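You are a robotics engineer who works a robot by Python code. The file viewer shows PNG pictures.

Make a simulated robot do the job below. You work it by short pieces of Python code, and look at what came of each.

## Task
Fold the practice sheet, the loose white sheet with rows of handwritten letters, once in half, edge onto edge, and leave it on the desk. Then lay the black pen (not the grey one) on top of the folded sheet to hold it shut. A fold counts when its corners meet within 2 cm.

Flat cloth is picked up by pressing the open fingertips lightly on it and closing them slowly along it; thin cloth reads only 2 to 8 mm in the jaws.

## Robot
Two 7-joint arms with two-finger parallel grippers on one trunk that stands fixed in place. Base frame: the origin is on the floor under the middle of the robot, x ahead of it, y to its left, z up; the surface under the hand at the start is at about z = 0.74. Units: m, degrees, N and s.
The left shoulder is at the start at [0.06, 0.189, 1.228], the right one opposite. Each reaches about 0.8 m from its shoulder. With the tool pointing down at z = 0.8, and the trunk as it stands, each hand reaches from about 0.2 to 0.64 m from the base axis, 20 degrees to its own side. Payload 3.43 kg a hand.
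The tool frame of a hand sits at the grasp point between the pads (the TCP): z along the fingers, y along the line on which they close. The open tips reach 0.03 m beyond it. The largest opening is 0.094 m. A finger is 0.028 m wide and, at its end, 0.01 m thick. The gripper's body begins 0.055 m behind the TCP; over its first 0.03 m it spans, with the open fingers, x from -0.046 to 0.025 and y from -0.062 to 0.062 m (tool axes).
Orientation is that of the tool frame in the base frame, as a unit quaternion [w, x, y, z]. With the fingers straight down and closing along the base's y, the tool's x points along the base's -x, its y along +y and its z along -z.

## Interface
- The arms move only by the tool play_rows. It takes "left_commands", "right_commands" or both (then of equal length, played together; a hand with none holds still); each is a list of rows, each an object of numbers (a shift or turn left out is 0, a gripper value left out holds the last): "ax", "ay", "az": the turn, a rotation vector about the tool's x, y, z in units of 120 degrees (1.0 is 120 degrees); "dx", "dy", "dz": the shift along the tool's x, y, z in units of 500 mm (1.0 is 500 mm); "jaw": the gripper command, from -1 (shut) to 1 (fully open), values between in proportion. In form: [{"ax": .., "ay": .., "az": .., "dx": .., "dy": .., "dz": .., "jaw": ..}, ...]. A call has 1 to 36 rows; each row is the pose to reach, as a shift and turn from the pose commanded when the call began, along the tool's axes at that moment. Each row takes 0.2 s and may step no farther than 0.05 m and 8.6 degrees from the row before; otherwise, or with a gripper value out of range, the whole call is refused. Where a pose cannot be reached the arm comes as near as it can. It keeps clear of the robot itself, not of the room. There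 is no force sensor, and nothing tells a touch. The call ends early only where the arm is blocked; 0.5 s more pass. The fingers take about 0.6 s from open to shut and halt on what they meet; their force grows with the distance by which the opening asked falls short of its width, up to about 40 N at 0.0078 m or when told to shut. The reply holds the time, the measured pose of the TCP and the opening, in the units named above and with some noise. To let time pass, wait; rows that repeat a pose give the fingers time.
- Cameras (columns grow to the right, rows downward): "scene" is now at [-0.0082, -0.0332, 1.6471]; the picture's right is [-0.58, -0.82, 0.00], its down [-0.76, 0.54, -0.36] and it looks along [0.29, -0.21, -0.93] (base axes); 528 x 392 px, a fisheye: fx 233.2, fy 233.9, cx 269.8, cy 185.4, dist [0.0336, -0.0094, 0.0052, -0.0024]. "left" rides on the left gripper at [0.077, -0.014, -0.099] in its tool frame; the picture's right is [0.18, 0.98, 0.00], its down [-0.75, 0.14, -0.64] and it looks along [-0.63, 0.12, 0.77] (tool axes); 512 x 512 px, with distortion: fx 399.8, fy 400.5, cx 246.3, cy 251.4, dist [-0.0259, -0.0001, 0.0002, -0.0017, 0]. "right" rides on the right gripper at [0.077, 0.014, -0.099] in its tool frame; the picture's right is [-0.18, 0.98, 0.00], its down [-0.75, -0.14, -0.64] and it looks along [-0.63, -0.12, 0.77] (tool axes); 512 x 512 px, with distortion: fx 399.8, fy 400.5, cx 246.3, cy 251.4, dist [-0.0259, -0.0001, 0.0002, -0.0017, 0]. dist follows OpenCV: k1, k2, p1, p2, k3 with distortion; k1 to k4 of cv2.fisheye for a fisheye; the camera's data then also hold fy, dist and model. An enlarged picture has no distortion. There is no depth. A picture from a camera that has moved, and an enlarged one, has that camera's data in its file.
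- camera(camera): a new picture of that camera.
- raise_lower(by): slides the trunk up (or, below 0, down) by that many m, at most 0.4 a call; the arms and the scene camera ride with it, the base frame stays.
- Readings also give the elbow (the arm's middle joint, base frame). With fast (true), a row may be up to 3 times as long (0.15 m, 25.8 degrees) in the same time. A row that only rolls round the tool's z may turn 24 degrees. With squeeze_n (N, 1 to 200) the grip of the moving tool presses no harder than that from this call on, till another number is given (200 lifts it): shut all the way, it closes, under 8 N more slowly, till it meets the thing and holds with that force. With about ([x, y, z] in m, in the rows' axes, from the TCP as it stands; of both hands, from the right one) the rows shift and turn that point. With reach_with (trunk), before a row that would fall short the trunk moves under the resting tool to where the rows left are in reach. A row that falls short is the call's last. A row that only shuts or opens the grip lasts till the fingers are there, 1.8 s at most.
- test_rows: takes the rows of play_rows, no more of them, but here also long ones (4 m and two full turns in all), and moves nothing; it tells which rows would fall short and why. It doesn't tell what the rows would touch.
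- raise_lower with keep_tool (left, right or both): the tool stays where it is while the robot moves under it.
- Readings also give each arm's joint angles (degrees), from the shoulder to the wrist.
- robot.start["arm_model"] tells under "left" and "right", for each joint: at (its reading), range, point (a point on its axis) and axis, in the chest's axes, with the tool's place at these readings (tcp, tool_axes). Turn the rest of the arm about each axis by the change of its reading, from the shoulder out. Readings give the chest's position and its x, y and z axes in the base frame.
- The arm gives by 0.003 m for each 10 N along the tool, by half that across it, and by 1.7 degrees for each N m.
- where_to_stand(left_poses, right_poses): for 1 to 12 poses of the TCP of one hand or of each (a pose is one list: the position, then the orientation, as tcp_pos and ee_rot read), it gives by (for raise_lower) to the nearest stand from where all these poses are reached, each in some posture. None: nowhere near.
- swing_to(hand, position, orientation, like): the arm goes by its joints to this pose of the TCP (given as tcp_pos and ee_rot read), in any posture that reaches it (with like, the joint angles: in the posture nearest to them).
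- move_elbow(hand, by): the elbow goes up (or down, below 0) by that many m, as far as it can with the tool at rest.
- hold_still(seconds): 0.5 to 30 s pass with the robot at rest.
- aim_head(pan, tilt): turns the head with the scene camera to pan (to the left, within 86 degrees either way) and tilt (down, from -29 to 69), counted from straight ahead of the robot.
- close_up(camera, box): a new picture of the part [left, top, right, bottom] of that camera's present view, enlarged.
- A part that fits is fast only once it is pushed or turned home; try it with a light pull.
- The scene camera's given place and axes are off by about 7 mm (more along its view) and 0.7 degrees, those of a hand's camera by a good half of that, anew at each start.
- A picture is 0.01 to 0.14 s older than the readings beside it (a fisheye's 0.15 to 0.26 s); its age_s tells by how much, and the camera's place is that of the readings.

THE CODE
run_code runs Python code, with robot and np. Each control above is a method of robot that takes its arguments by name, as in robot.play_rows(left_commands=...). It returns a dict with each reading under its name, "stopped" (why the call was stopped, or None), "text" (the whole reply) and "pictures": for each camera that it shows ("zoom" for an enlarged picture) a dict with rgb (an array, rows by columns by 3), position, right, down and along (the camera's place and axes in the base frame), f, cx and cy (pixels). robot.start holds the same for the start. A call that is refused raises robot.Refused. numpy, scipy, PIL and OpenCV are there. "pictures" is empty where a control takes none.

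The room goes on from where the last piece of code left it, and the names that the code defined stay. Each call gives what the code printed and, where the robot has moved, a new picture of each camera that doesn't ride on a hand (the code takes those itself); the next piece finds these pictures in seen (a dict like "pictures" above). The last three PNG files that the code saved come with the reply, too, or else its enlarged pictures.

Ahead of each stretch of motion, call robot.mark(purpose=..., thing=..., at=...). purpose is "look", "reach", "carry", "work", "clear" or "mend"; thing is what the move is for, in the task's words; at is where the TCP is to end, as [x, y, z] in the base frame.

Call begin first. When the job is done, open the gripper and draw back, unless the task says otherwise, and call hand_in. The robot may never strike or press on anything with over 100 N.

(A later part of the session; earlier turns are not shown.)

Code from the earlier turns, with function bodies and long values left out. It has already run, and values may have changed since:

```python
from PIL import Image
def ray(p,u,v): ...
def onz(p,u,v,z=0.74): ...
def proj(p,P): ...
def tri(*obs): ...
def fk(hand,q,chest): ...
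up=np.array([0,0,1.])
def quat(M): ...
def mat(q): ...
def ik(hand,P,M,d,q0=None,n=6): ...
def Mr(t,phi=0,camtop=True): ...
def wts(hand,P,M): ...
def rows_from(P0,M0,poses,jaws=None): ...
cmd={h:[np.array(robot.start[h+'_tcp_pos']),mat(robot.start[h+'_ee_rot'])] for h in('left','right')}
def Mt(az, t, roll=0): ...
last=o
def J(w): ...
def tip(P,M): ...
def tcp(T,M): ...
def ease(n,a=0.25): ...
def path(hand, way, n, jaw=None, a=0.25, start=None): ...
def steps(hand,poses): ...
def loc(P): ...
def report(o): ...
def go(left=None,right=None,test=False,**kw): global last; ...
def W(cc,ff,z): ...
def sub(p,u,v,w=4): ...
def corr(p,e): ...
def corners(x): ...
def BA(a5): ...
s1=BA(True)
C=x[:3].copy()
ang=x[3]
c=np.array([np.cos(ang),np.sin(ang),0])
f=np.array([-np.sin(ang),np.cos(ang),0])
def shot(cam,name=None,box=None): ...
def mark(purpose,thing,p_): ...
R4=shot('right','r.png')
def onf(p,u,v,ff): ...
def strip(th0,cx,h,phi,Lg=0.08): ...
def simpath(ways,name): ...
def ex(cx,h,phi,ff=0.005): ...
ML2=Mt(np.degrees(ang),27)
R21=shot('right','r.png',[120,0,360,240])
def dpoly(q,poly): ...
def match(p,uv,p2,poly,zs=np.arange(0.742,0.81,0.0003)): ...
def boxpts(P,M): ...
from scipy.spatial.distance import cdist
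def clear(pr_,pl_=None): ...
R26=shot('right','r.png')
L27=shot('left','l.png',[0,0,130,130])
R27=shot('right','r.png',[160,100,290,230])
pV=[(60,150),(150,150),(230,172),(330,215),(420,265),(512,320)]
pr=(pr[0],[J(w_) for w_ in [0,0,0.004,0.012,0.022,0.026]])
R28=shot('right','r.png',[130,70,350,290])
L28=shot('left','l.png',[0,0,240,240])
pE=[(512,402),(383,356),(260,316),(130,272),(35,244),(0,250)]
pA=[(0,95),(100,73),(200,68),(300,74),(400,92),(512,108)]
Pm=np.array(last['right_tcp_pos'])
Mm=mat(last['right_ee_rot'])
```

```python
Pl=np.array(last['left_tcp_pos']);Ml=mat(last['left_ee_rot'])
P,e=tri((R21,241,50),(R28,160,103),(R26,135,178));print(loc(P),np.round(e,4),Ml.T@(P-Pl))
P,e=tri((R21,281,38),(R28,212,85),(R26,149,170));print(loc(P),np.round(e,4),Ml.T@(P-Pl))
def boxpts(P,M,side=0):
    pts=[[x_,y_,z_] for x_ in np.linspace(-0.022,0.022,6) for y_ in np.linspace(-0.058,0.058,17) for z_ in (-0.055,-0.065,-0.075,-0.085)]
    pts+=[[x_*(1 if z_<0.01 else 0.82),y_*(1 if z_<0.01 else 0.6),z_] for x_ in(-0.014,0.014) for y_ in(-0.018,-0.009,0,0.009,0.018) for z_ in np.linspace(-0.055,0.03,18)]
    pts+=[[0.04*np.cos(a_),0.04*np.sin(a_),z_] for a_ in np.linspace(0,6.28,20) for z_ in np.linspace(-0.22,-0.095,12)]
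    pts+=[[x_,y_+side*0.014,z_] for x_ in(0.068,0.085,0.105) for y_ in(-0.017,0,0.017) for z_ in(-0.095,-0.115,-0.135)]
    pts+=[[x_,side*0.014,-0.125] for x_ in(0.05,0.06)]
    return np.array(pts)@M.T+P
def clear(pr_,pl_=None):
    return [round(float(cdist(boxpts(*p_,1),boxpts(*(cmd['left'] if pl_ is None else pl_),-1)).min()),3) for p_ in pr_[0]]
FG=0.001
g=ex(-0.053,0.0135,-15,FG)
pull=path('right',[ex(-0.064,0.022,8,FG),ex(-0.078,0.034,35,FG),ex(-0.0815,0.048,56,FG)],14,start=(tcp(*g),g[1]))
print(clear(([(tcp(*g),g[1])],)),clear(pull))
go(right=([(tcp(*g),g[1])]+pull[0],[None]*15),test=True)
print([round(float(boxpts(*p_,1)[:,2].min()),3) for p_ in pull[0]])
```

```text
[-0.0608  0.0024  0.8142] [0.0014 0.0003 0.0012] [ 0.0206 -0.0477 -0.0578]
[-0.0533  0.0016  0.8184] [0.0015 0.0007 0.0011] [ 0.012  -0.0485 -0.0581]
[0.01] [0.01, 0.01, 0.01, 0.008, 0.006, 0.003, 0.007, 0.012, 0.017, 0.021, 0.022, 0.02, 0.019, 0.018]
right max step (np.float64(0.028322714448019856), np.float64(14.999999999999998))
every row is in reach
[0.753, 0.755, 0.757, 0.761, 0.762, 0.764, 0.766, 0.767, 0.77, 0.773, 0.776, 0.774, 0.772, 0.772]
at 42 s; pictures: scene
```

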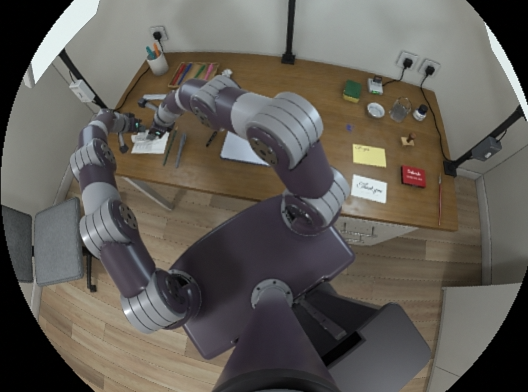

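```python
FG=0.004
def gp(w_,cN=-0.055,h=0.0145,phi=-15):
    T,M=ex(cN,h,phi,FG);ph=np.radians(phi);return (T+0.5*w_*(np.cos(ph)*c+np.sin(ph)*up),M)
a1=path('right',[gp(0.022)],5,jaw=J(0.022))
a2=path('right',[gp(0.001)],5,start=a1[0][-1],a=0.1)
pr=(a1[0]+a2[0]+[a2[0][-1]],a1[1]+[J(w_) for w_ in (0.018,0.0135,0.009,0.0045,0)]+[-1])
print(clear(pr));go(right=pr,test=True)
mark('mend','practice sheet',pr)
o=go(right=pr,squeeze_n=12)
R29=shot('right','r.png',[130,70,350,290]);L29=shot('left','l.png',[0,0,240,240]);Z29=shot('scene','z.png',[135,128,170,163])
R4c=corr(R4,np.zeros(6))
print('flat: s end',loc(onz(R4,293,243,C[2])),'k top',loc(onz(R4,310,212,C[2])),'down',loc(onz(R4,274,207,C[2])))
```

```text
[0.015, 0.013, 0.011, 0.012, 0.013, 0.012, 0.011, 0.009, 0.008, 0.008, 0.008]
right max step (np.float64(0.009082491178433258), np.float64(3.9473684210526336))
every row is in reach
left tip(c,f,z) [-0.0023  0.0498  0.7454] meas-cmd mm [-0.3  0.2  1.1] rot [-0.25 -0.04 -0.11] w 0.0043 [-2.6, 68.4, 9.2, 44.3, 25.7, 38.6, -53.9]
right tip(c,f,z) [-0.0532  0.004   0.764 ] meas-cmd mm [-0.5  0.4 -0.4] rot [-0.19 -0.06  0.15] w 0.0018 [-14.0, 51.9, 42.8, 32.5, 64.7, 39.2, 101.1]
stopped None t 43.8 chest [0.0037, 0.0005, 1.0117]
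["right joints allow a turn about the tool's z of: [80.0, -280.0]"]
flat: s end [ 0.0881 -0.011   0.7438] k top [0.0962 0.0001 0.7438] down [0.0826 0.0041 0.7438]
at 44 s; pictures: scene, r.png, l.png, z.png
```

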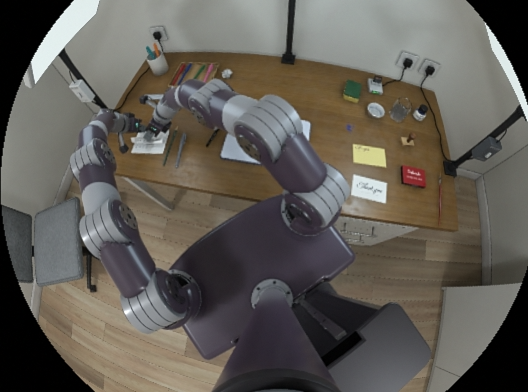

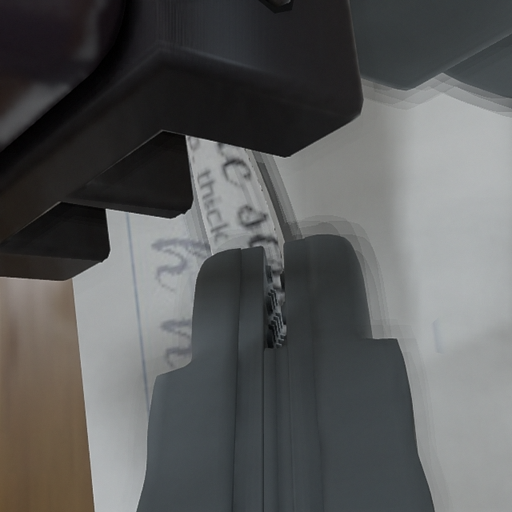

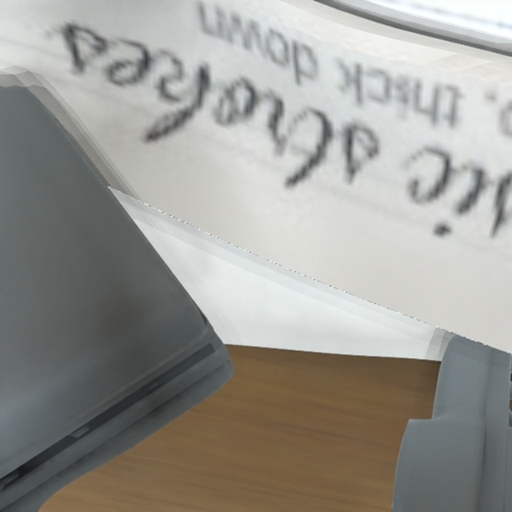

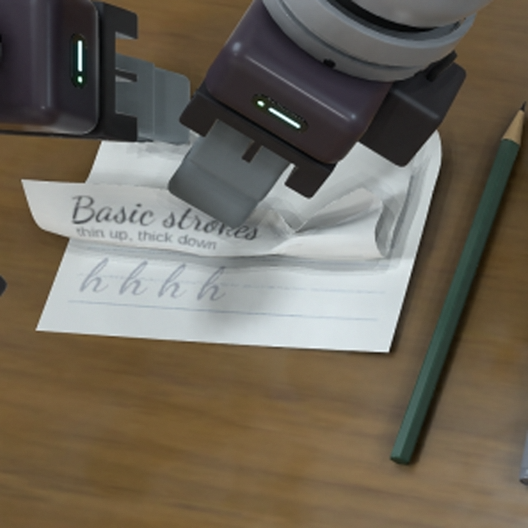

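```python
pr=path('right',[ex(-0.066,0.021,8,FG),ex(-0.080,0.031,34,FG),ex(-0.083,0.042,50,FG)],14)
print(clear(pr));go(right=pr,test=True)
mark('mend','practice sheet',pr)
o=go(right=pr)
R30=shot('right','r.png');L30=shot('left','l.png');Z30=shot('scene','z.png',[125,120,178,173])
```

```text
[0.008, 0.009, 0.008, 0.007, 0.005, 0.003, 0.006, 0.012, 0.018, 0.021, 0.023, 0.023, 0.024, 0.024]
right max step (np.float64(0.006891030995770361), np.float64(6.148648648648655))
every row is in reach
left tip(c,f,z) [-0.0023  0.0498  0.7454] meas-cmd mm [-0.3  0.2  1.1] rot [-0.25 -0.04 -0.11] w 0.0043 [-2.6, 68.8, 9.8, 43.2, 25.8, 38.6, -54.0]
right tip(c,f,z) [-0.0885  0.0037  0.789 ] meas-cmd mm [ 0.2 -0.7 -0.5] rot [-0.03 -0.01  0.34] w 0.0018 [-36.6, 28.2, 86.1, 19.3, 55.2, -24.8, 78.9]
stopped None t 47.2 chest [0.0017, -0.0004, 1.0151]
["right joints allow a turn about the tool's z of: [110.0, -270.0]"]
at 47 s; pictures: scene, r.png, l.png, z.png
```

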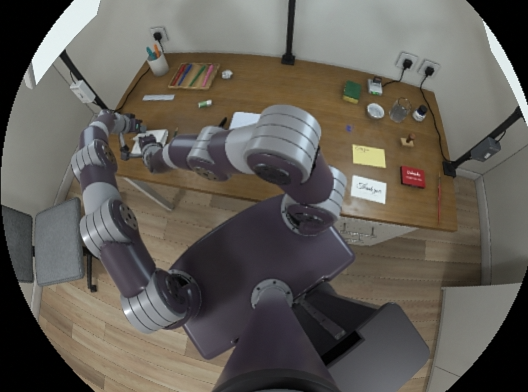

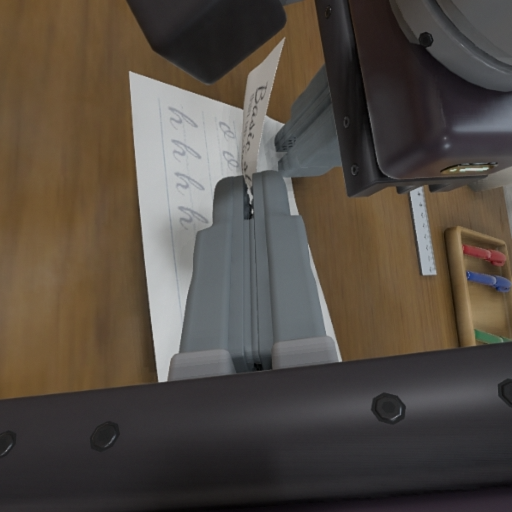

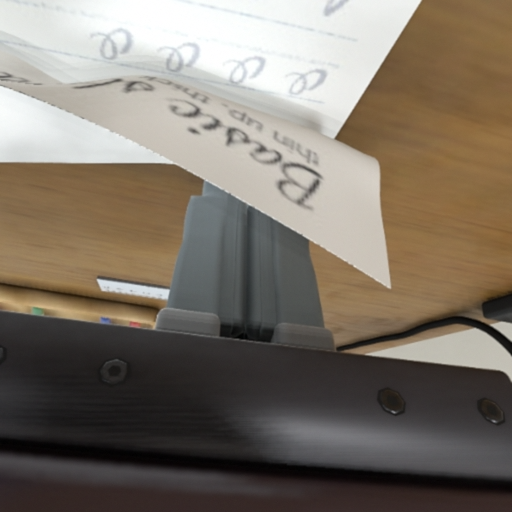

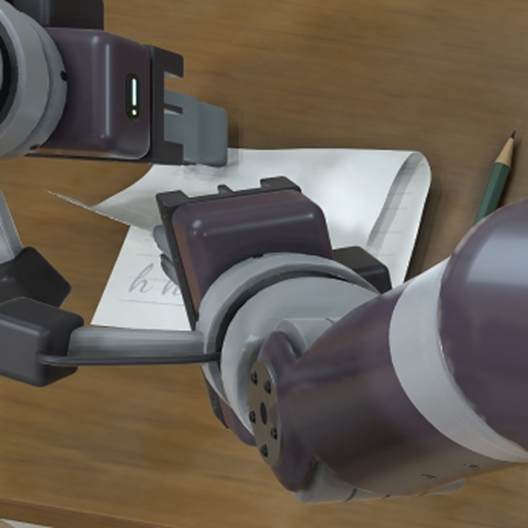

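```python
P,e=tri((R30,286,37),(L30,391,289),(Z30,48,191));print('TL',loc(P),np.round(e,4))
P,e=tri((R30,249,73),(L30,377,159),(Z30,90,207));print('bend',loc(P),np.round(e,4))
for uv in [(48,191),(70,199),(90,207),(110,200),(135,183),(155,167)]: print(uv,onf(Z30,*uv,0.073))
print('BL',loc(onz(R30,129,71,C[2])),'near',loc(onz(R30,159,380,C[2])),'left',loc(onz(L30,421,1,C[2])),loc(onz(L30,335,139,C[2])))
for uv in [(420,152),(431,170),(425,200),(405,285),(405,160),(385,200),(367,250)]: print(uv,onf(Z30,*uv,-0.074))
Z31=shot('scene','z.png',[130,122,172,164]);R31=shot('right','r.png',[190,20,370,200])
```

```text
TL [-0.0776  0.0643  0.8108] [0.0011 0.0029 0.0018]
bend [-0.0603  0.074   0.7728] [0.0007 0.0015 0.0008]
(48, 191) [-0.0699  0.073   0.7984]
(70, 199) [-0.0652  0.073   0.7853]
(90, 207) [-0.061   0.073   0.7728]
(110, 200) [-0.0505  0.073   0.7631]
(135, 183) [-0.0334  0.073   0.7523]
(155, 167) [-0.0181  0.073   0.7438]
BL [-0.1079  0.0748  0.7438] near [-0.1084 -0.0613  0.7438] left [-0.0794  0.0777  0.7438] [-0.0297  0.0763  0.7438]
(420, 152) [-0.02   -0.074   0.7729]
(431, 170) [-0.0213 -0.074   0.7604]
(425, 200) [-0.0369 -0.074   0.7582]
(405, 285) [-0.0817 -0.074   0.7545]
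(405, 160) [-0.0312 -0.074   0.7822]
(385, 200) [-0.0572 -0.074   0.7878]
(367, 250) [-0.0852 -0.074   0.7898]
at 47 s; pictures: z.png, r.png
```

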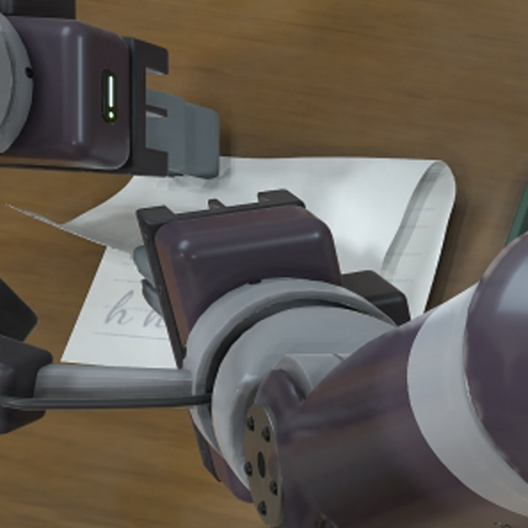

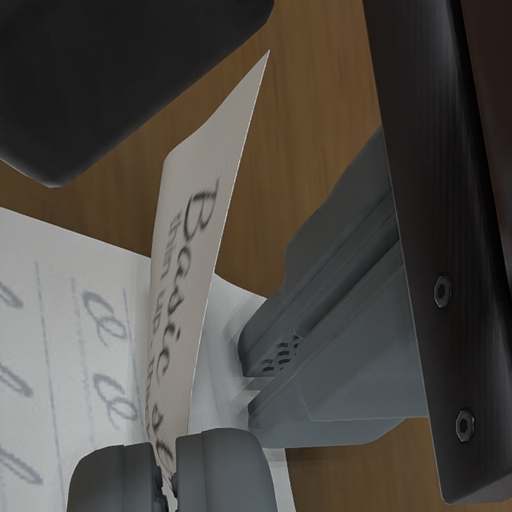

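```python
T0=tip(*cmd['right']);M0_=cmd['right'][1]
pr=path('right',[(T0-0.022*M0_[:,2],Mr(45,48)),(W(-0.095,-0.05,0.825),Mr(45,30))],9)
pr=([tuple(cmd['right'])]+pr[0],[J(0.012)]+[J(0.016)]*9)
print([loc(tip(*p_)).round(3).tolist() for p_ in pr[0]])
print(clear(pr));go(right=pr,test=True)
mark('clear','practice sheet',pr)
o=go(right=pr)
R32=shot('right','r.png');L32=shot('left','l.png');Z32=shot('scene','z.png',[125,120,178,173])
```

```text
[[-0.089, 0.004, 0.79], [-0.091, 0.002, 0.791], [-0.097, -0.005, 0.795], [-0.101, -0.013, 0.801], [-0.103, -0.02, 0.806], [-0.104, -0.028, 0.811], [-0.102, -0.036, 0.816], [-0.099, -0.043, 0.821], [-0.096, -0.048, 0.824], [-0.095, -0.05, 0.825]]
[0.024, 0.024, 0.027, 0.031, 0.032, 0.032, 0.032, 0.034, 0.037, 0.037]
right max step (np.float64(0.011090877014018542), np.float64(3.5213114754098425))
every row is in reach
left tip(c,f,z) [-0.0022  0.0497  0.7454] meas-cmd mm [-0.3  0.1  1.1] rot [-0.25 -0.04 -0.11] w 0.0043 [-2.6, 68.9, 9.8, 43.1, 25.7, 38.7, -53.9]
right tip(c,f,z) [-0.0959 -0.0511  0.8274] meas-cmd mm [-1.3 -0.4  2.4] rot [0.04 0.11 0.25] w 0.0163 [-29.2, 1.2, 96.2, 32.9, 56.8, -4.4, 87.0]
stopped None t 49.7 chest [0.0014, -0.0006, 1.0151]
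["right joints allow a turn about the tool's z of: [90.0, -300.0]"]
at 50 s; pictures: scene, r.png, l.png, z.png
```

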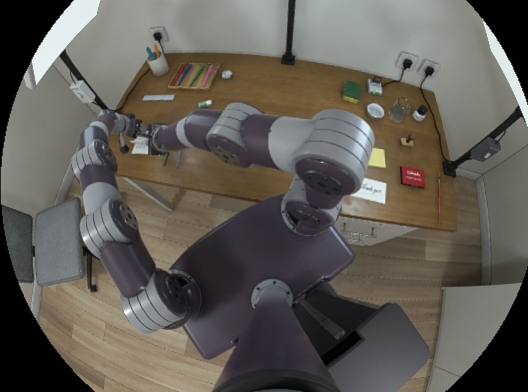

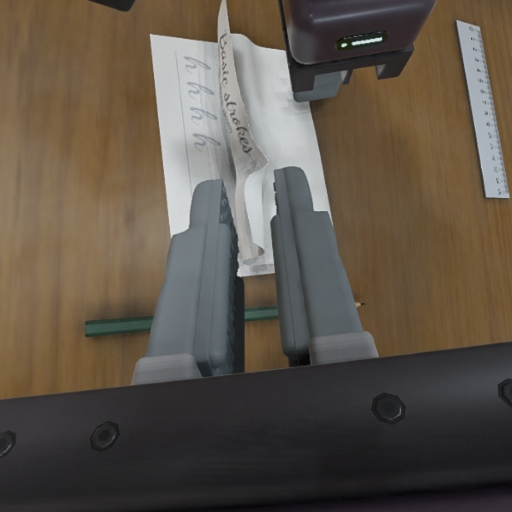

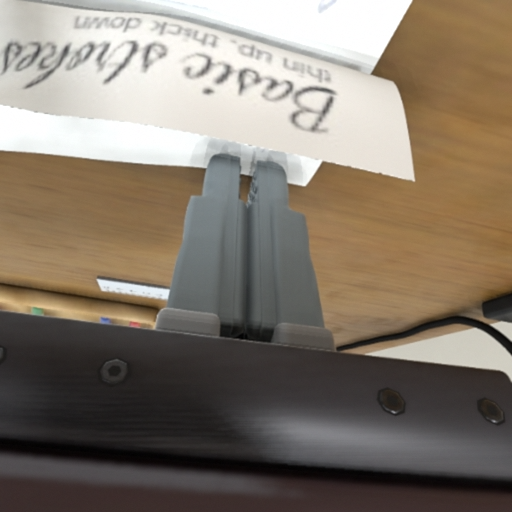

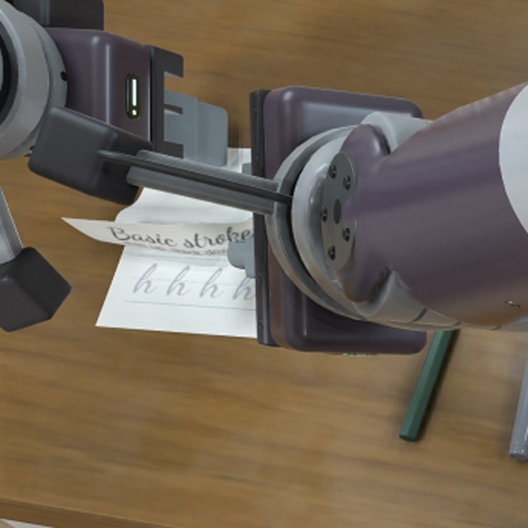

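```python
P,e=tri((L32,414,181),(Z32,62,217));print('TL',loc(P),np.round(e,4))
for uv in [(62,217),(80,231),(105,242),(116,238),(117,215),(140,192)]: print(uv,onf(Z32,*uv,0.073))
R33=shot('right','r.png',[150,20,350,220]);R34=shot('right','r2.png',[200,170,310,280]);L33=shot('left','l.png',[0,0,300,300])
pE=[(414,181),(300,155),(190,132),(90,118),(0,105)]
for uv in [(226,5),(231,40),(237,75),(244,105),(253,138),(268,162)]: print('E',uv,match(R32,uv,L32,pE,np.arange(0.75,0.82,0.0003)))
```

```text
TL [-0.0772  0.0714  0.7901] [0.0016 0.0016]
(62, 217) [-0.0752  0.073   0.7857]
(80, 231) [-0.0745  0.073   0.7732]
(105, 242) [-0.0699  0.073   0.7569]
(116, 238) [-0.0641  0.073   0.7514]
(117, 215) [-0.054   0.073   0.7557]
(140, 192) [-0.035   0.073   0.7472]
E (226, 5) (array([-0.0791,  0.0612,  0.792 ]), np.float64(0.1))
E (231, 40) (array([-0.0782,  0.043 ,  0.7905]), np.float64(0.1))
E (237, 75) (array([-0.077 ,  0.0249,  0.7893]), np.float64(0.4))
E (244, 105) (array([-0.0749,  0.0095,  0.7884]), np.float64(0.4))
E (253, 138) (array([-0.0688, -0.0046,  0.7809]), np.float64(13.8))
E (268, 162) (array([-0.0561, -0.0135,  0.7698]), np.float64(17.2))
at 50 s; pictures: r.png, r2.png, l.png
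```

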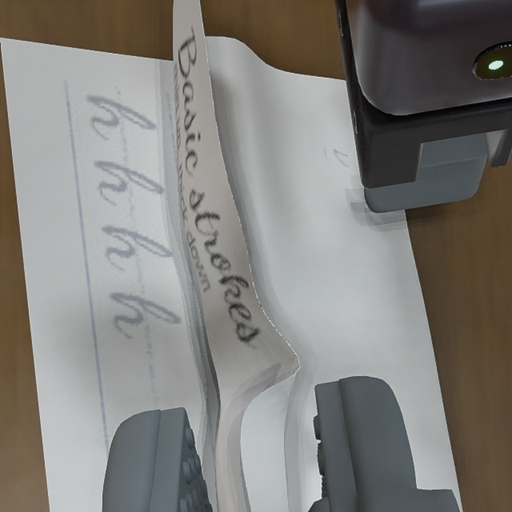

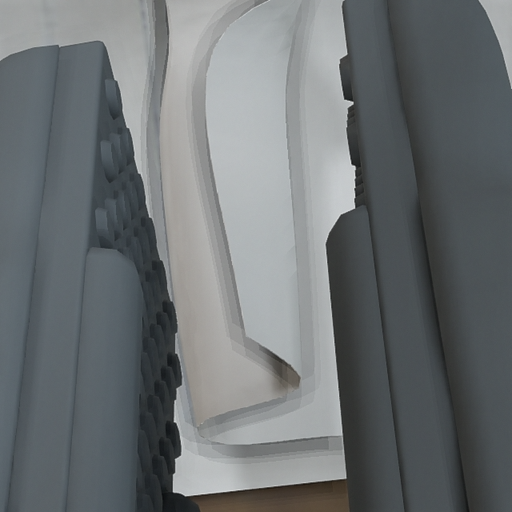

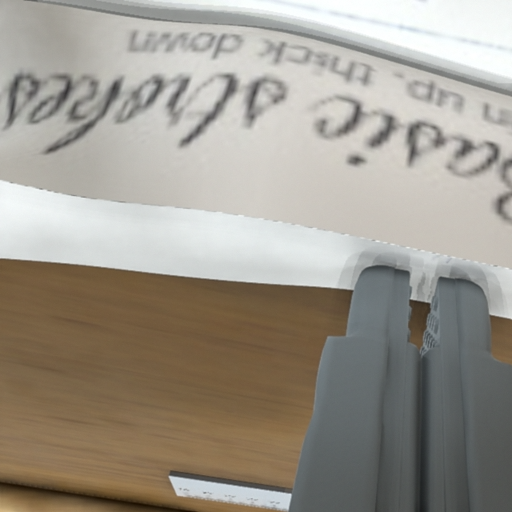

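```python
pr=path('right',[(W(-0.045,-0.044,0.822),Mr(41,5)),(W(-0.014,-0.036,0.785),Mr(38,-8))],9,jaw=-1)
print([loc(tip(*p_)).round(3).tolist() for p_ in pr[0]])
print(clear(pr));go(right=pr,test=True)
mark('work','practice sheet',pr)
o=go(right=pr)
R35=shot('right','r.png');L35=shot('left','l.png');Z35=shot('scene','z.png',[130,122,174,166])
```

```text
[[-0.093, -0.05, 0.825], [-0.086, -0.05, 0.825], [-0.075, -0.049, 0.824], [-0.064, -0.047, 0.824], [-0.052, -0.045, 0.823], [-0.039, -0.043, 0.819], [-0.026, -0.04, 0.804], [-0.017, -0.037, 0.79], [-0.014, -0.036, 0.785]]
[0.036, 0.034, 0.033, 0.031, 0.029, 0.026, 0.025, 0.031, 0.032]
right max step (np.float64(0.021968576869566162), np.float64(5.70292575073009))
every row is in reach
left tip(c,f,z) [-0.0022  0.0498  0.7454] meas-cmd mm [-0.3  0.1  1.1] rot [-0.14 -0.08 -0.09] w 0.0043 [-2.6, 68.6, 9.9, 43.3, 25.8, 38.5, -54.0]
right tip(c,f,z) [-0.0139 -0.0372  0.7872] meas-cmd mm [-0.6 -1.   2.3] rot [-0.03  0.36 -0.11] w 0.0 [-10.7, 45.2, 44.1, 35.2, 48.9, 39.7, 108.2]
stopped None t 51.9 chest [0.002, -0.0007, 1.0151]
["right joints allow a turn about the tool's z of: [70.0, -290.0]"]
at 52 s; pictures: scene, r.png, l.png, z.png
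```

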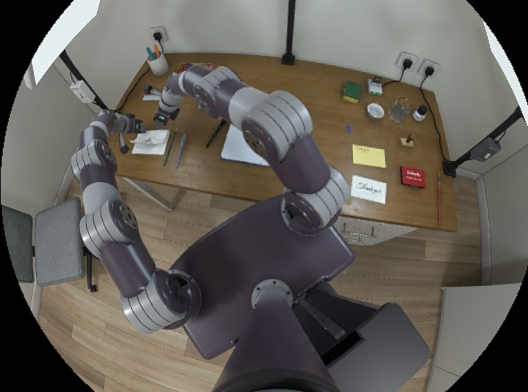

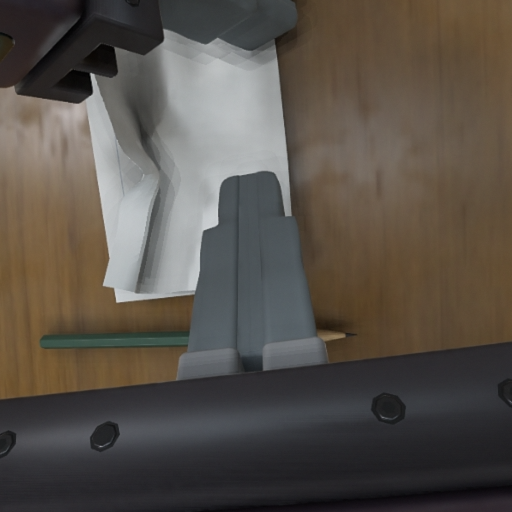

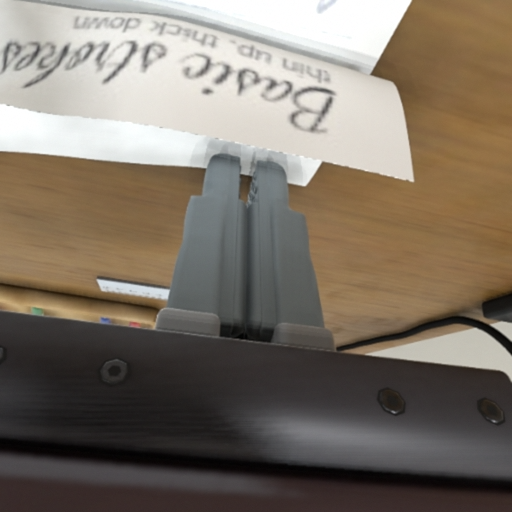

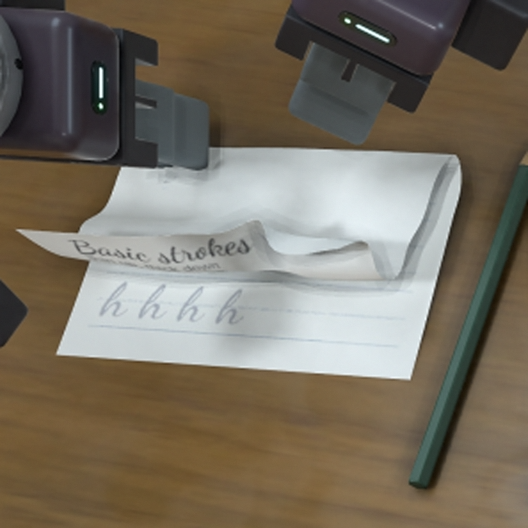

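```python
R36=shot('right','r.png',[60,130,250,320]);Z36=shot('scene','z.png',[148,130,172,154])
for n,a_,b_ in [('TR',(103,287),(332,252)),('V',(135,293),(366,243)),('BR',(116,302),(411,379))]:
    P,e=tri((R35,*a_),(Z35,*b_));print(n,loc(P),np.round(e,4))
for uv in [(395,280),(415,240),(437,190),(452,156),(461,165),(460,185),(440,250)]: print(uv,onf(Z35,*uv,-0.073))
print('crease',loc(onz(R35,276,40,0.746)),loc(onz(R35,291,210,0.75)))
print('BL',loc(onz(Z35,56,354,C[2])),'BR',loc(onz(Z35,411,379,C[2])),loc(onz(R35,116,302,C[2])))
print('pencil',loc(onz(R35,357,334,0.747)),loc(onz(R35,41,342,0.747)),'was',loc(s1.x[6:9]))
```

```text
TR [-0.08   -0.0597  0.7909] [0.0017 0.0017]
V [-0.0703 -0.0653  0.7827] [0.0007 0.0007]
BR [-0.1075 -0.0732  0.7414] [0.0004 0.0004]
(395, 280) [-0.0795 -0.073   0.771 ]
(415, 240) [-0.0574 -0.073   0.7658]
(437, 190) [-0.0301 -0.073   0.7611]
(452, 156) [-0.0109 -0.073   0.7577]
(461, 165) [-0.0098 -0.073   0.7498]
(460, 185) [-0.0175 -0.073   0.7465]
(440, 250) [-0.05   -0.073   0.7473]
crease [0.     0.0384 0.746 ] [-0.0041 -0.0402  0.75  ]
BL [-0.1078  0.0736  0.7438] BR [-0.1089 -0.0743  0.7438] [-0.1056 -0.0732  0.7438]
pencil [ 0.0171 -0.1003  0.747 ] [-0.1557 -0.0905  0.747 ] was [ 0.0136 -0.1006  0.7472]
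at 52 s; pictures: r.png, z.png
```

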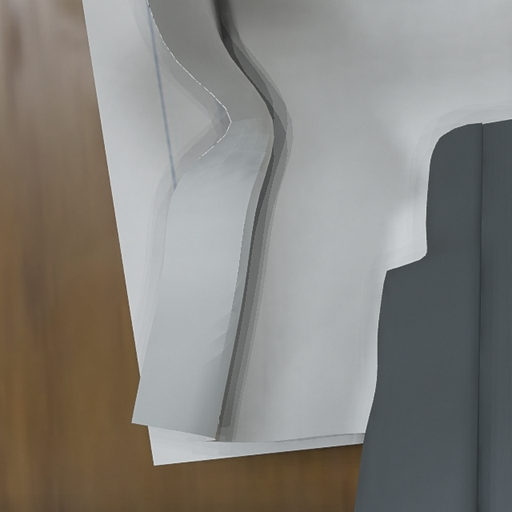

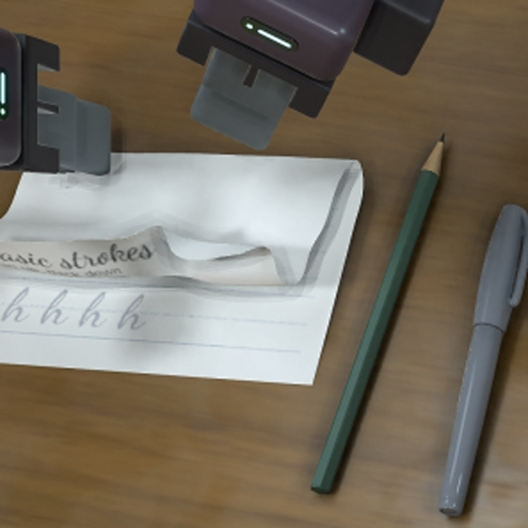

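```python
FR=-0.036
a1=path('right',[(W(-0.012,FR,0.7475),Mr(38,0))],5)
a2=path('right',[(W(-0.018,FR,0.7535),Mr(38,0)),(W(-0.05,FR,0.753),Mr(38,0)),(W(-0.088,FR,0.753),Mr(38,4)),(W(-0.094,FR,0.7485),Mr(38,4))],16,start=a1[0][-1],a=0.12)
mark('work','practice sheet',a2)
pr=(a1[0]+[a1[0][-1]]+a2[0],[None]*22)
print([loc(tip(*p_)).round(4).tolist() for p_ in a2[0]])
print(clear(pr));go(right=pr,test=True)
o=go(right=pr)
R37=shot('right','r.png');L37=shot('left','l.png');Z37=shot('scene','z.png',[128,122,176,170])
```

```text
[[-0.013, -0.036, 0.749], [-0.0164, -0.036, 0.7529], [-0.0214, -0.036, 0.7535], [-0.0271, -0.036, 0.7534], [-0.0334, -0.036, 0.7532], [-0.0399, -0.036, 0.7531], [-0.0463, -0.036, 0.753], [-0.0525, -0.036, 0.753], [-0.0588, -0.036, 0.753], [-0.0652, -0.036, 0.753], [-0.0715, -0.036, 0.753], [-0.0777, -0.036, 0.753], [-0.0835, -0.036, 0.753], [-0.089, -0.036, 0.7528], [-0.0928, -0.036, 0.7497], [-0.094, -0.036, 0.7485]]
[0.034, 0.039, 0.045, 0.051, 0.054, 0.054, 0.052, 0.049, 0.047, 0.046, 0.044, 0.043, 0.043, 0.043, 0.043, 0.042, 0.041, 0.04, 0.041, 0.04, 0.041, 0.041]
right max step (np.float64(0.00984563724317814), np.float64(2.1052631578947425))
every row is in reach
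left tip(c,f,z) [-0.0021  0.0498  0.7454] meas-cmd mm [-0.2 -0.   1.1] rot [-0.14 -0.08 -0.09] w 0.0043 [-2.6, 68.8, 9.9, 43.2, 25.8, 38.6, -54.0]
right tip(c,f,z) [-0.0946 -0.0384  0.7505] meas-cmd mm [-1.9 -1.4  2.1] rot [-0.27  0.25 -0.07] w 0.0 [-22.5, 29.7, 65.0, 41.0, 59.0, 16.4, 96.8]
stopped None t 57.1 chest [0.0018, -0.0006, 1.0151]
["right joints allow a turn about the tool's z of: [130.0, -290.0]"]
at 57 s; pictures: scene, r.png, l.png, z.png
```

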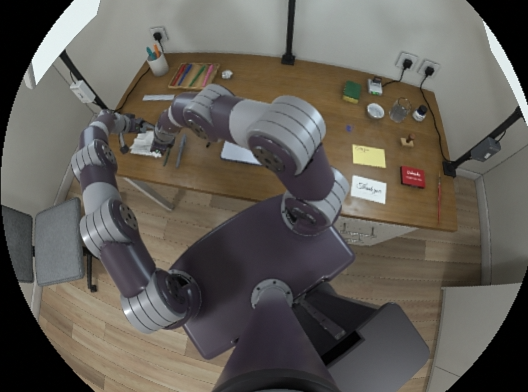

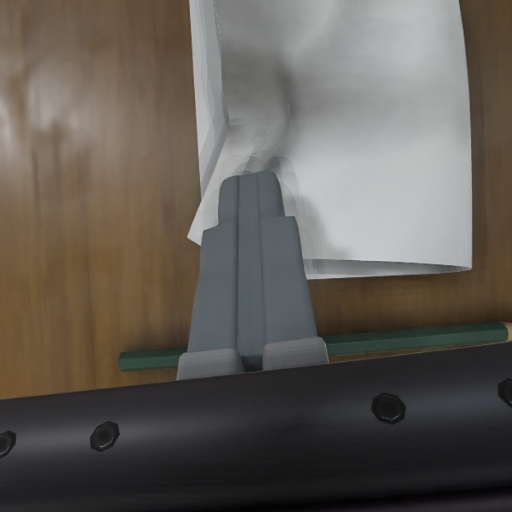

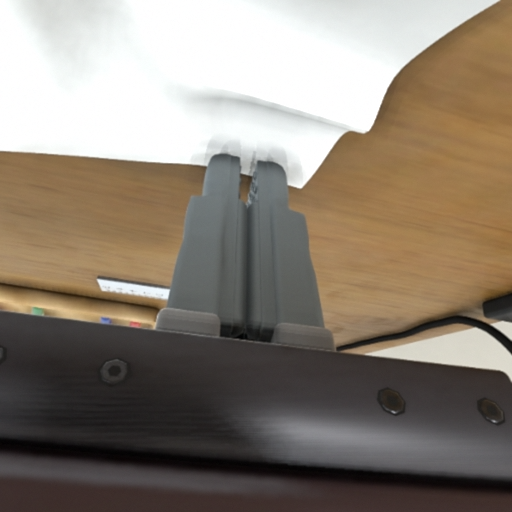

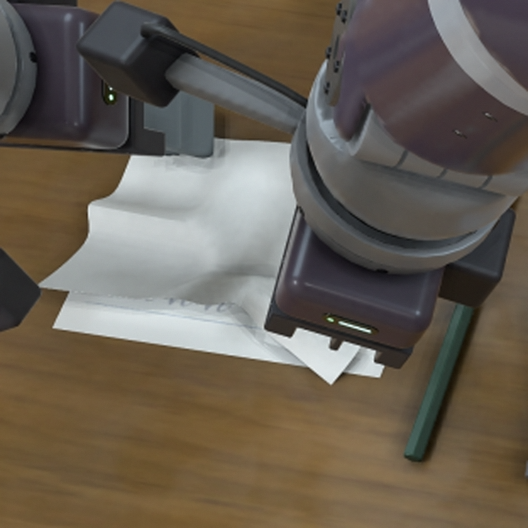

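```python
for uv in [(38,287),(60,266),(82,245),(89,228),(88,205),(115,188),(130,158)]: print(uv,onf(Z37,*uv,0.073))
P,e=tri((R37,187,237),(Z37,331,385));print('TR',loc(P),np.round(e,4))
print('BL',loc(onz(Z37,53,328,C[2])),'BR',loc(onz(Z37,381,377,C[2])))
print('crease R',loc(onz(R37,471,268,0.75)),loc(onz(R37,471,268,0.76)))
R38=shot('right','r.png',[150,60,350,260]);Z38=shot('scene','z.png',[130,136,166,172])
```

```text
(38, 287) [-0.1001  0.073   0.7686]
(60, 266) [-0.0854  0.073   0.7615]
(82, 245) [-0.0702  0.073   0.7542]
(89, 228) [-0.0614  0.073   0.7538]
(88, 205) [-0.053   0.073   0.7588]
(115, 188) [-0.0368  0.073   0.7479]
(130, 158) [-0.0194  0.073   0.7457]
TR [-0.1227 -0.0457  0.7419] [0.0012 0.0012]
BL [-0.1057  0.0809  0.7438] BR [-0.1191 -0.0662  0.7438]
crease R [-0.0164 -0.0738  0.75  ] [-0.0214 -0.0723  0.76  ]
at 57 s; pictures: r.png, z.png
```

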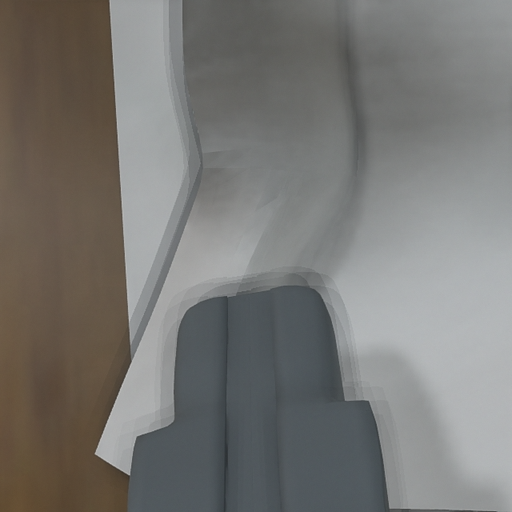

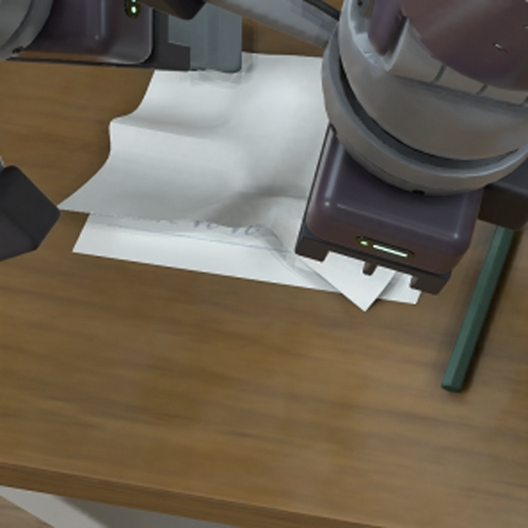

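```python
pZ=[(57,208),(130,217),(200,222),(255,225),(275,232),(305,262),(365,310)]
for uv in [(183,2),(186,80),(196,135),(202,160),(185,215),(160,290),(130,365),(95,453)]: print(uv,match(R38,uv,Z38,pZ,np.arange(0.735,0.80,0.0003)))
print(loc(R38['position']))
Z39=shot('scene','z.png',[142,143,162,163]);R39=shot('right','r.png',[170,0,480,310])
im=R39['rgb'].astype(float);Image.fromarray(np.clip((im-80)*2.0,0,255).astype(np.uint8)).save('r.png')
```

```text
(183, 2) (array([-0.097 ,  0.0124,  0.7596]), np.float64(0.2))
(186, 80) (array([-0.0981,  0.0011,  0.7617]), np.float64(0.1))
(196, 135) (array([-0.0979, -0.0057,  0.7593]), np.float64(0.0))
(202, 160) (array([-0.0977, -0.0083,  0.7563]), np.float64(0.0))
(185, 215) (array([-0.1019, -0.0133,  0.7473]), np.float64(0.0))
(160, 290) (array([-0.108 , -0.0225,  0.7401]), np.float64(0.0))
(130, 365) (array([-0.1149, -0.0333,  0.7377]), np.float64(0.0))
(95, 453) (array([-0.1217, -0.0466,  0.7428]), np.float64(5.4))
[-0.0913 -0.0516  0.9011]
at 57 s; pictures: z.png, r.png
```

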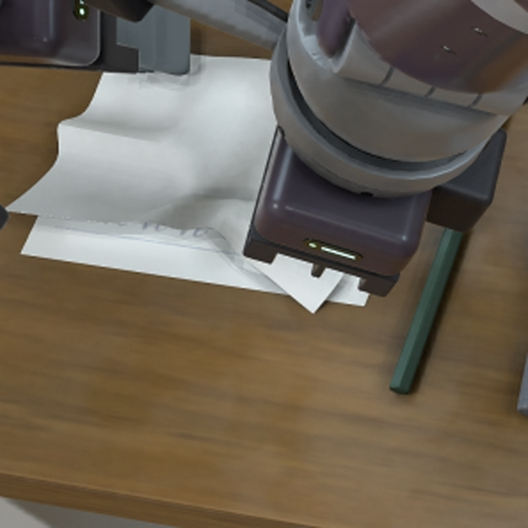

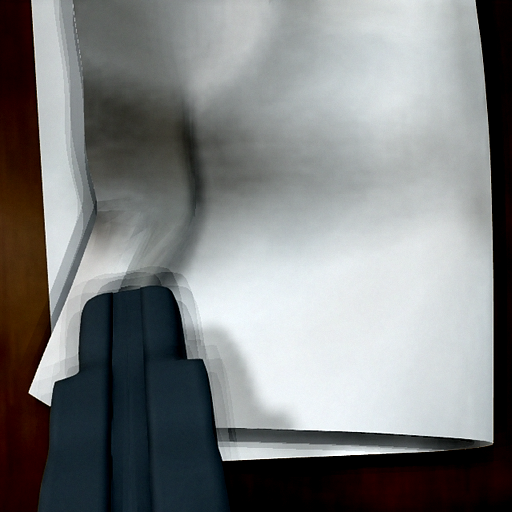

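```python
ML3=Mt(np.degrees(ang)-4,25)
pl=path('left',[(W(-0.008,0.052,0.768),ML2),(W(-0.05,0.062,0.785),ML3),(W(-0.080,0.071,0.775),ML3),(W(-0.084,0.072,0.7445),ML3)],13)
print([round(float(cdist(boxpts(*p_,-1),boxpts(*cmd['right'],1)).min()),3) for p_ in pl[0]])
go(left=pl,test=True)
mark('work','practice sheet',pl)
o=go(left=pl)
R40=shot('right','r.png');L40=shot('left','l.png');Z40=shot('scene','z.png',[128,122,176,170])
```

```text
[0.041, 0.041, 0.042, 0.045, 0.04, 0.037, 0.04, 0.045, 0.05, 0.056, 0.063, 0.069, 0.071]
left max step (np.float64(0.01626596731528823), np.float64(1.3277435138439915))
every row is in reach
left tip(c,f,z) [-0.0851  0.0723  0.7463] meas-cmd mm [-0.8  0.9  1.8] rot [ 0.11 -0.13 -0.  ] w 0.0043 [4.9, 55.6, 19.7, 56.1, 32.5, 35.6, -72.5]
right tip(c,f,z) [-0.0948 -0.0381  0.7505] meas-cmd mm [-1.8 -1.   2.1] rot [-0.15  0.35 -0.18] w 0.0 [-22.5, 29.7, 65.0, 41.1, 59.0, 16.5, 96.9]
stopped None t 60.0 chest [0.0017, -0.0003, 1.0152]
["left joints allow a turn about the tool's z of: [100.0, -240.0]"]
at 60 s; pictures: scene, r.png, l.png, z.png
```

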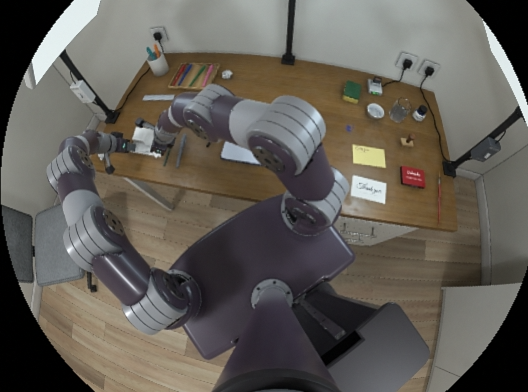

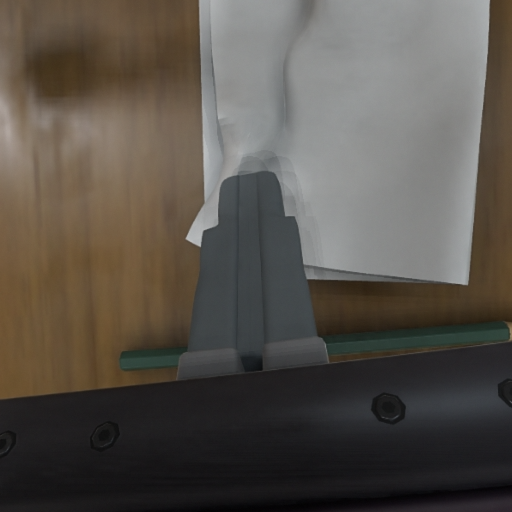

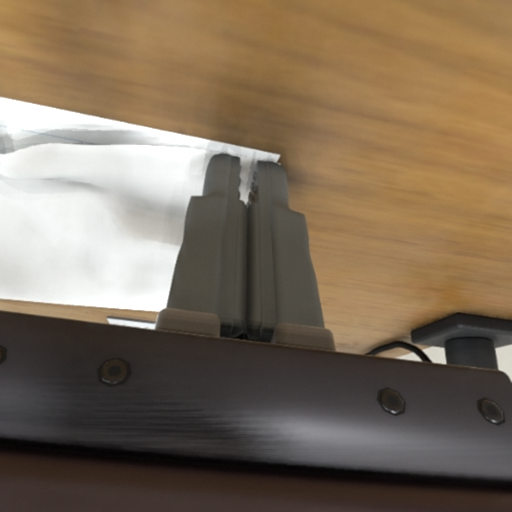

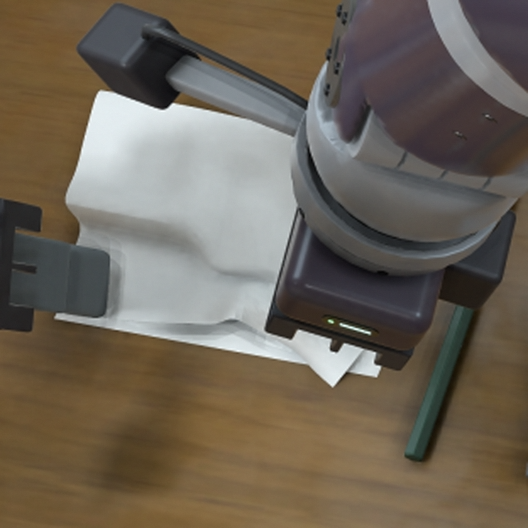

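```python
BLp=onz(Z40,54,316,C[2]);BRp=onz(Z40,378,378,C[2]);print('BL',loc(BLp),loc(onz(L40,280,154,C[2])),'BR',loc(BRp))
d_=loc(BLp)-loc(BRp);print('rot',np.degrees(np.arctan2(d_[0],d_[1])))
f2=(BLp-BRp)/np.linalg.norm(BLp-BRp);c2=np.cross(f2,up)
def onpl(p,u,v,P0,n):
    o_,d_=ray(p,u,v);return o_+d_*((P0-o_)@n)/(d_@n)
for uv in [(98,90),(85,140),(75,178),(66,200),(80,226),(76,242)]:
    P=onpl(Z40,*uv,BLp,f2);print(uv,round((P-BLp)@c2,4),round(P[2],4))
pZ=[(98,90),(180,105),(240,120),(295,135)]
for uv in [(490,2),(483,100),(475,200)]: print(uv,match(R40,uv,Z40,pZ,np.arange(0.735,0.82,0.0003)))
for z_ in (0.75,0.76,0.77): P=onz(R40,468,284,z_);print((P-BRp)@c2,(P-BRp)@f2)
Z41=shot('scene','z.png',[132,124,172,164]);L41=shot('left','l.png',[0,70,300,370])
```

```text
BL [-0.1     0.0826  0.7438] [-0.1019  0.0842  0.7438] BR [-0.1198 -0.0648  0.7438]
rot 7.646141080529649
(98, 90) 0.0925 0.7792
(85, 140) 0.0709 0.7729
(75, 178) 0.0546 0.7681
(66, 200) 0.0441 0.7668
(80, 226) 0.0395 0.754
(76, 242) 0.0326 0.7519
(490, 2) (array([0.0128, 0.0308, 0.735 ]), np.float64(6.2))
(483, 100) (array([-0.0451, -0.0301,  0.8199]), np.float64(6.7))
(475, 200) (array([-0.0494, -0.0499,  0.8199]), np.float64(7.1))
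0.10158608266983353 -0.001332196261001587
0.09654780167776357 -0.00013204909789927047
0.09150952068569367 0.001068098065203132
at 60 s; pictures: z.png, l.png
```

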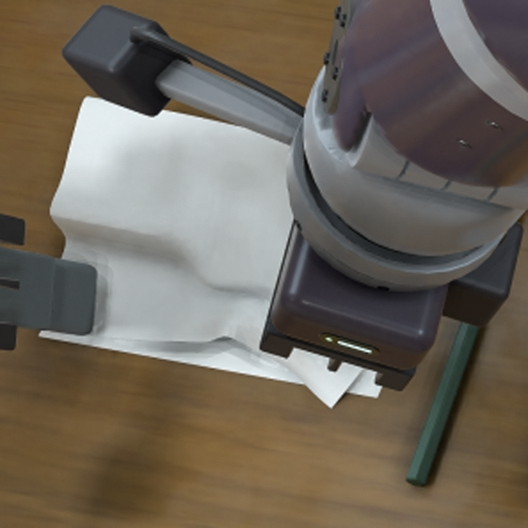

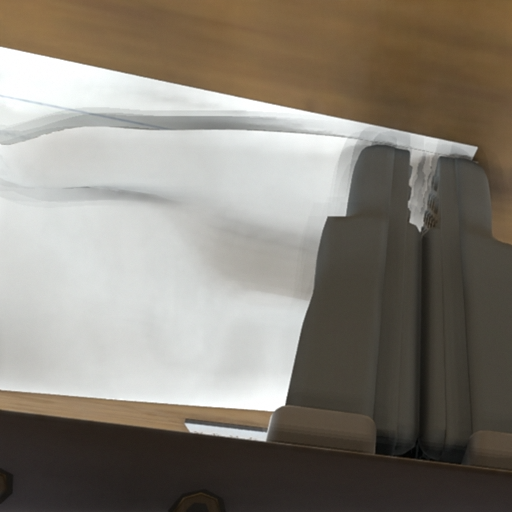

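```python
old=(C.copy(),c.copy(),f.copy(),ang)
ang=ang-np.radians(7.5);c=np.array([np.cos(ang),np.sin(ang),0]);f=np.array([-np.sin(ang),np.cos(ang),0])
C=(BLp+BRp)/2+0.105*c;C[2]=0.7438
print(C,loc(BLp),loc(BRp),loc(tip(*cmd['left'])),loc(tip(*cmd['right'])))
def boxpts(P,M,side=0):
    pts=[[x_,y_,z_] for x_ in np.linspace(-0.022,0.022,6) for y_ in np.linspace(-0.05,0.05,15) for z_ in (-0.055,-0.065,-0.075,-0.085)]
    pts+=[[x_,y_,z_] for x_ in(-0.046,-0.034) for y_ in np.linspace(-0.05,0.05,11) for z_ in(-0.06,-0.075,-0.09)]
    pts+=[[x_*(1 if z_<0.01 else 0.82),y_*(1 if z_<0.01 else 0.6),z_] for x_ in(-0.014,0.014) for y_ in(-0.018,-0.009,0,0.009,0.018) for z_ in np.linspace(-0.055,0.03,18)]
    pts+=[[0.04*np.cos(a_),0.04*np.sin(a_),z_] for a_ in np.linspace(0,6.28,20) for z_ in np.linspace(-0.22,-0.095,12)]
    pts+=[[x_,y_+side*0.014,z_] for x_ in(0.068,0.085,0.105) for y_ in(-0.017,0,0.017) for z_ in(-0.095,-0.115,-0.135)]
    pts+=[[x_,side*0.014,-0.125] for x_ in(0.05,0.06)]
    return np.array(pts)@M.T+P
T0=loc(tip(*cmd['right']))
pr=path('right',[(W(T0[0]+0.004,T0[1]+0.002,0.772),Mr(39,3)),(W(-0.058,0.005,0.797),Mr(43,0)),(W(-0.049,0.044,0.785),Mr(45,0)),(W(-0.043,0.047,0.7475),Mr(45,0))],14)
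print([loc(tip(*p_)).round(3).tolist() for p_ in pr[0]])
print(clear(pr));go(right=pr,test=True)
```

```text
[0.6654 0.0558 0.7438] [-0.1048  0.0744  0.7438] [-0.1052 -0.0744  0.7438] [-0.0876  0.0659  0.7445] [-0.0834 -0.0424  0.7485]
[[-0.083, -0.043, 0.751], [-0.082, -0.043, 0.757], [-0.081, -0.042, 0.766], [-0.078, -0.038, 0.776], [-0.072, -0.027, 0.786], [-0.065, -0.012, 0.793], [-0.059, 0.003, 0.797], [-0.054, 0.019, 0.795], [-0.051, 0.036, 0.791], [-0.049, 0.044, 0.784], [-0.046, 0.047, 0.771], [-0.044, 0.048, 0.759], [-0.043, 0.047, 0.75], [-0.043, 0.047, 0.748]]
[0.068, 0.072, 0.069, 0.062, 0.051, 0.037, 0.029, 0.02, 0.016, 0.016, 0.014, 0.014, 0.015, 0.017]
right max step (np.float64(0.017970795487982458), np.float64(2.961764363339206))
every row is in reach
at 60 s; pictures: scene
```

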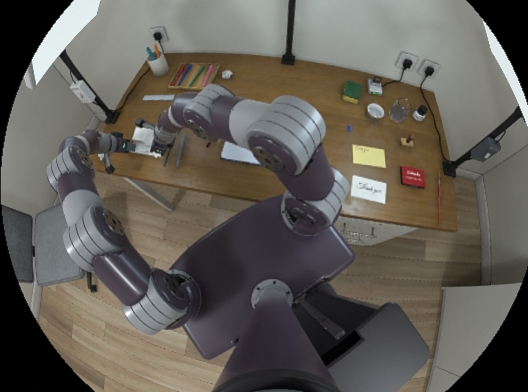

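```python
mark('mend','practice sheet',pr)
o=go(right=pr)
R42=shot('right','r.png');L42=shot('left','l.png');Z42=shot('scene','z.png',[128,122,176,170])
```

```text
left tip(c,f,z) [-0.0885  0.0663  0.7463] meas-cmd mm [-0.5  0.9  1.8] rot [-0.03 -0.19 -0.01] w 0.0043 [4.9, 57.3, 15.0, 59.7, 33.2, 34.9, -73.2]
right tip(c,f,z) [-0.0432  0.0463  0.7512] meas-cmd mm [-0.5 -0.5  3.7] rot [0.25 0.1  0.34] w 0.0 [-21.5, 56.1, 41.3, 28.7, 55.9, 19.1, 109.6]
stopped None t 63.3 chest [0.001, 0.0016, 1.0155]
["right joints allow a turn about the tool's z of: [90.0, -300.0]"]
at 63 s; pictures: scene, r.png, l.png, z.png
```

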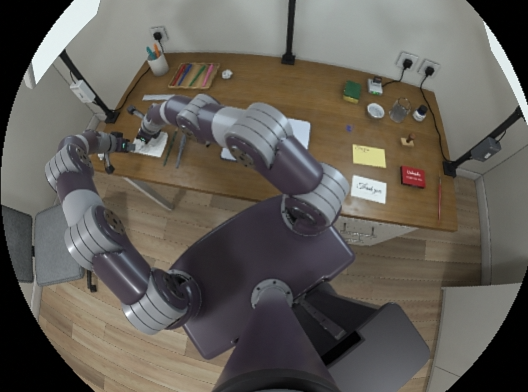

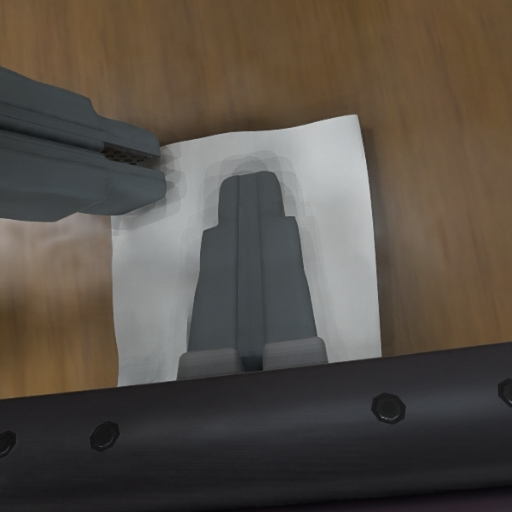

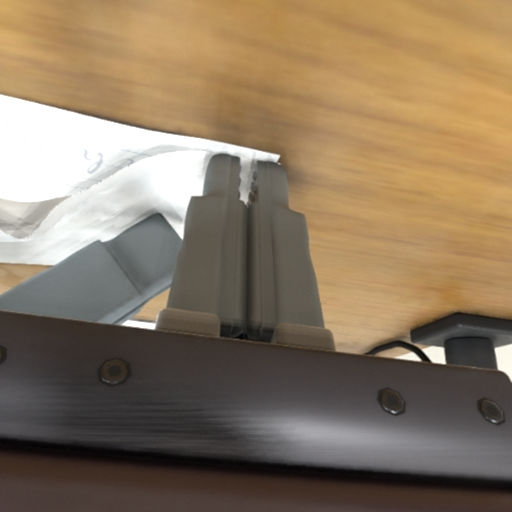

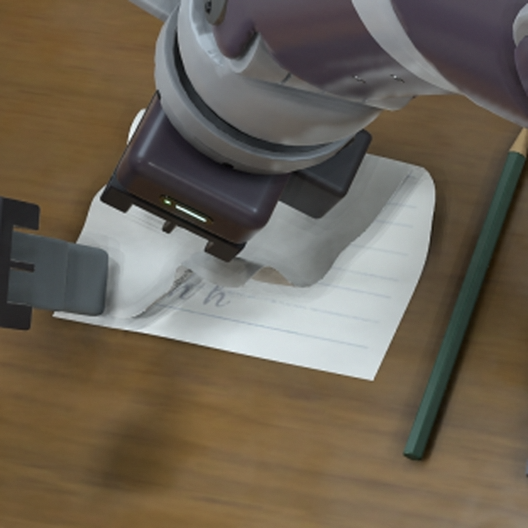

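```python
Z43=shot('scene','z.png',[136,132,172,168]);L43=shot('left','l.png',[0,80,240,320])
for uv in [(420,168),(385,205),(345,248),(310,285),(285,283),(265,262)]: print(uv,onf(Z42,*uv,-0.07))
print('BR',loc(onz(Z42,374,380,C[2])))
```

```text
(420, 168) [-0.0167 -0.07    0.7683]
(385, 205) [-0.0429 -0.07    0.7788]
(345, 248) [-0.0716 -0.07    0.79  ]
(310, 285) [-0.0954 -0.07    0.7994]
(285, 283) [-0.1028 -0.07    0.8127]
(265, 262) [-0.1027 -0.07    0.8275]
BR [-0.107  -0.0736  0.7438]
at 63 s; pictures: z.png, l.png
```

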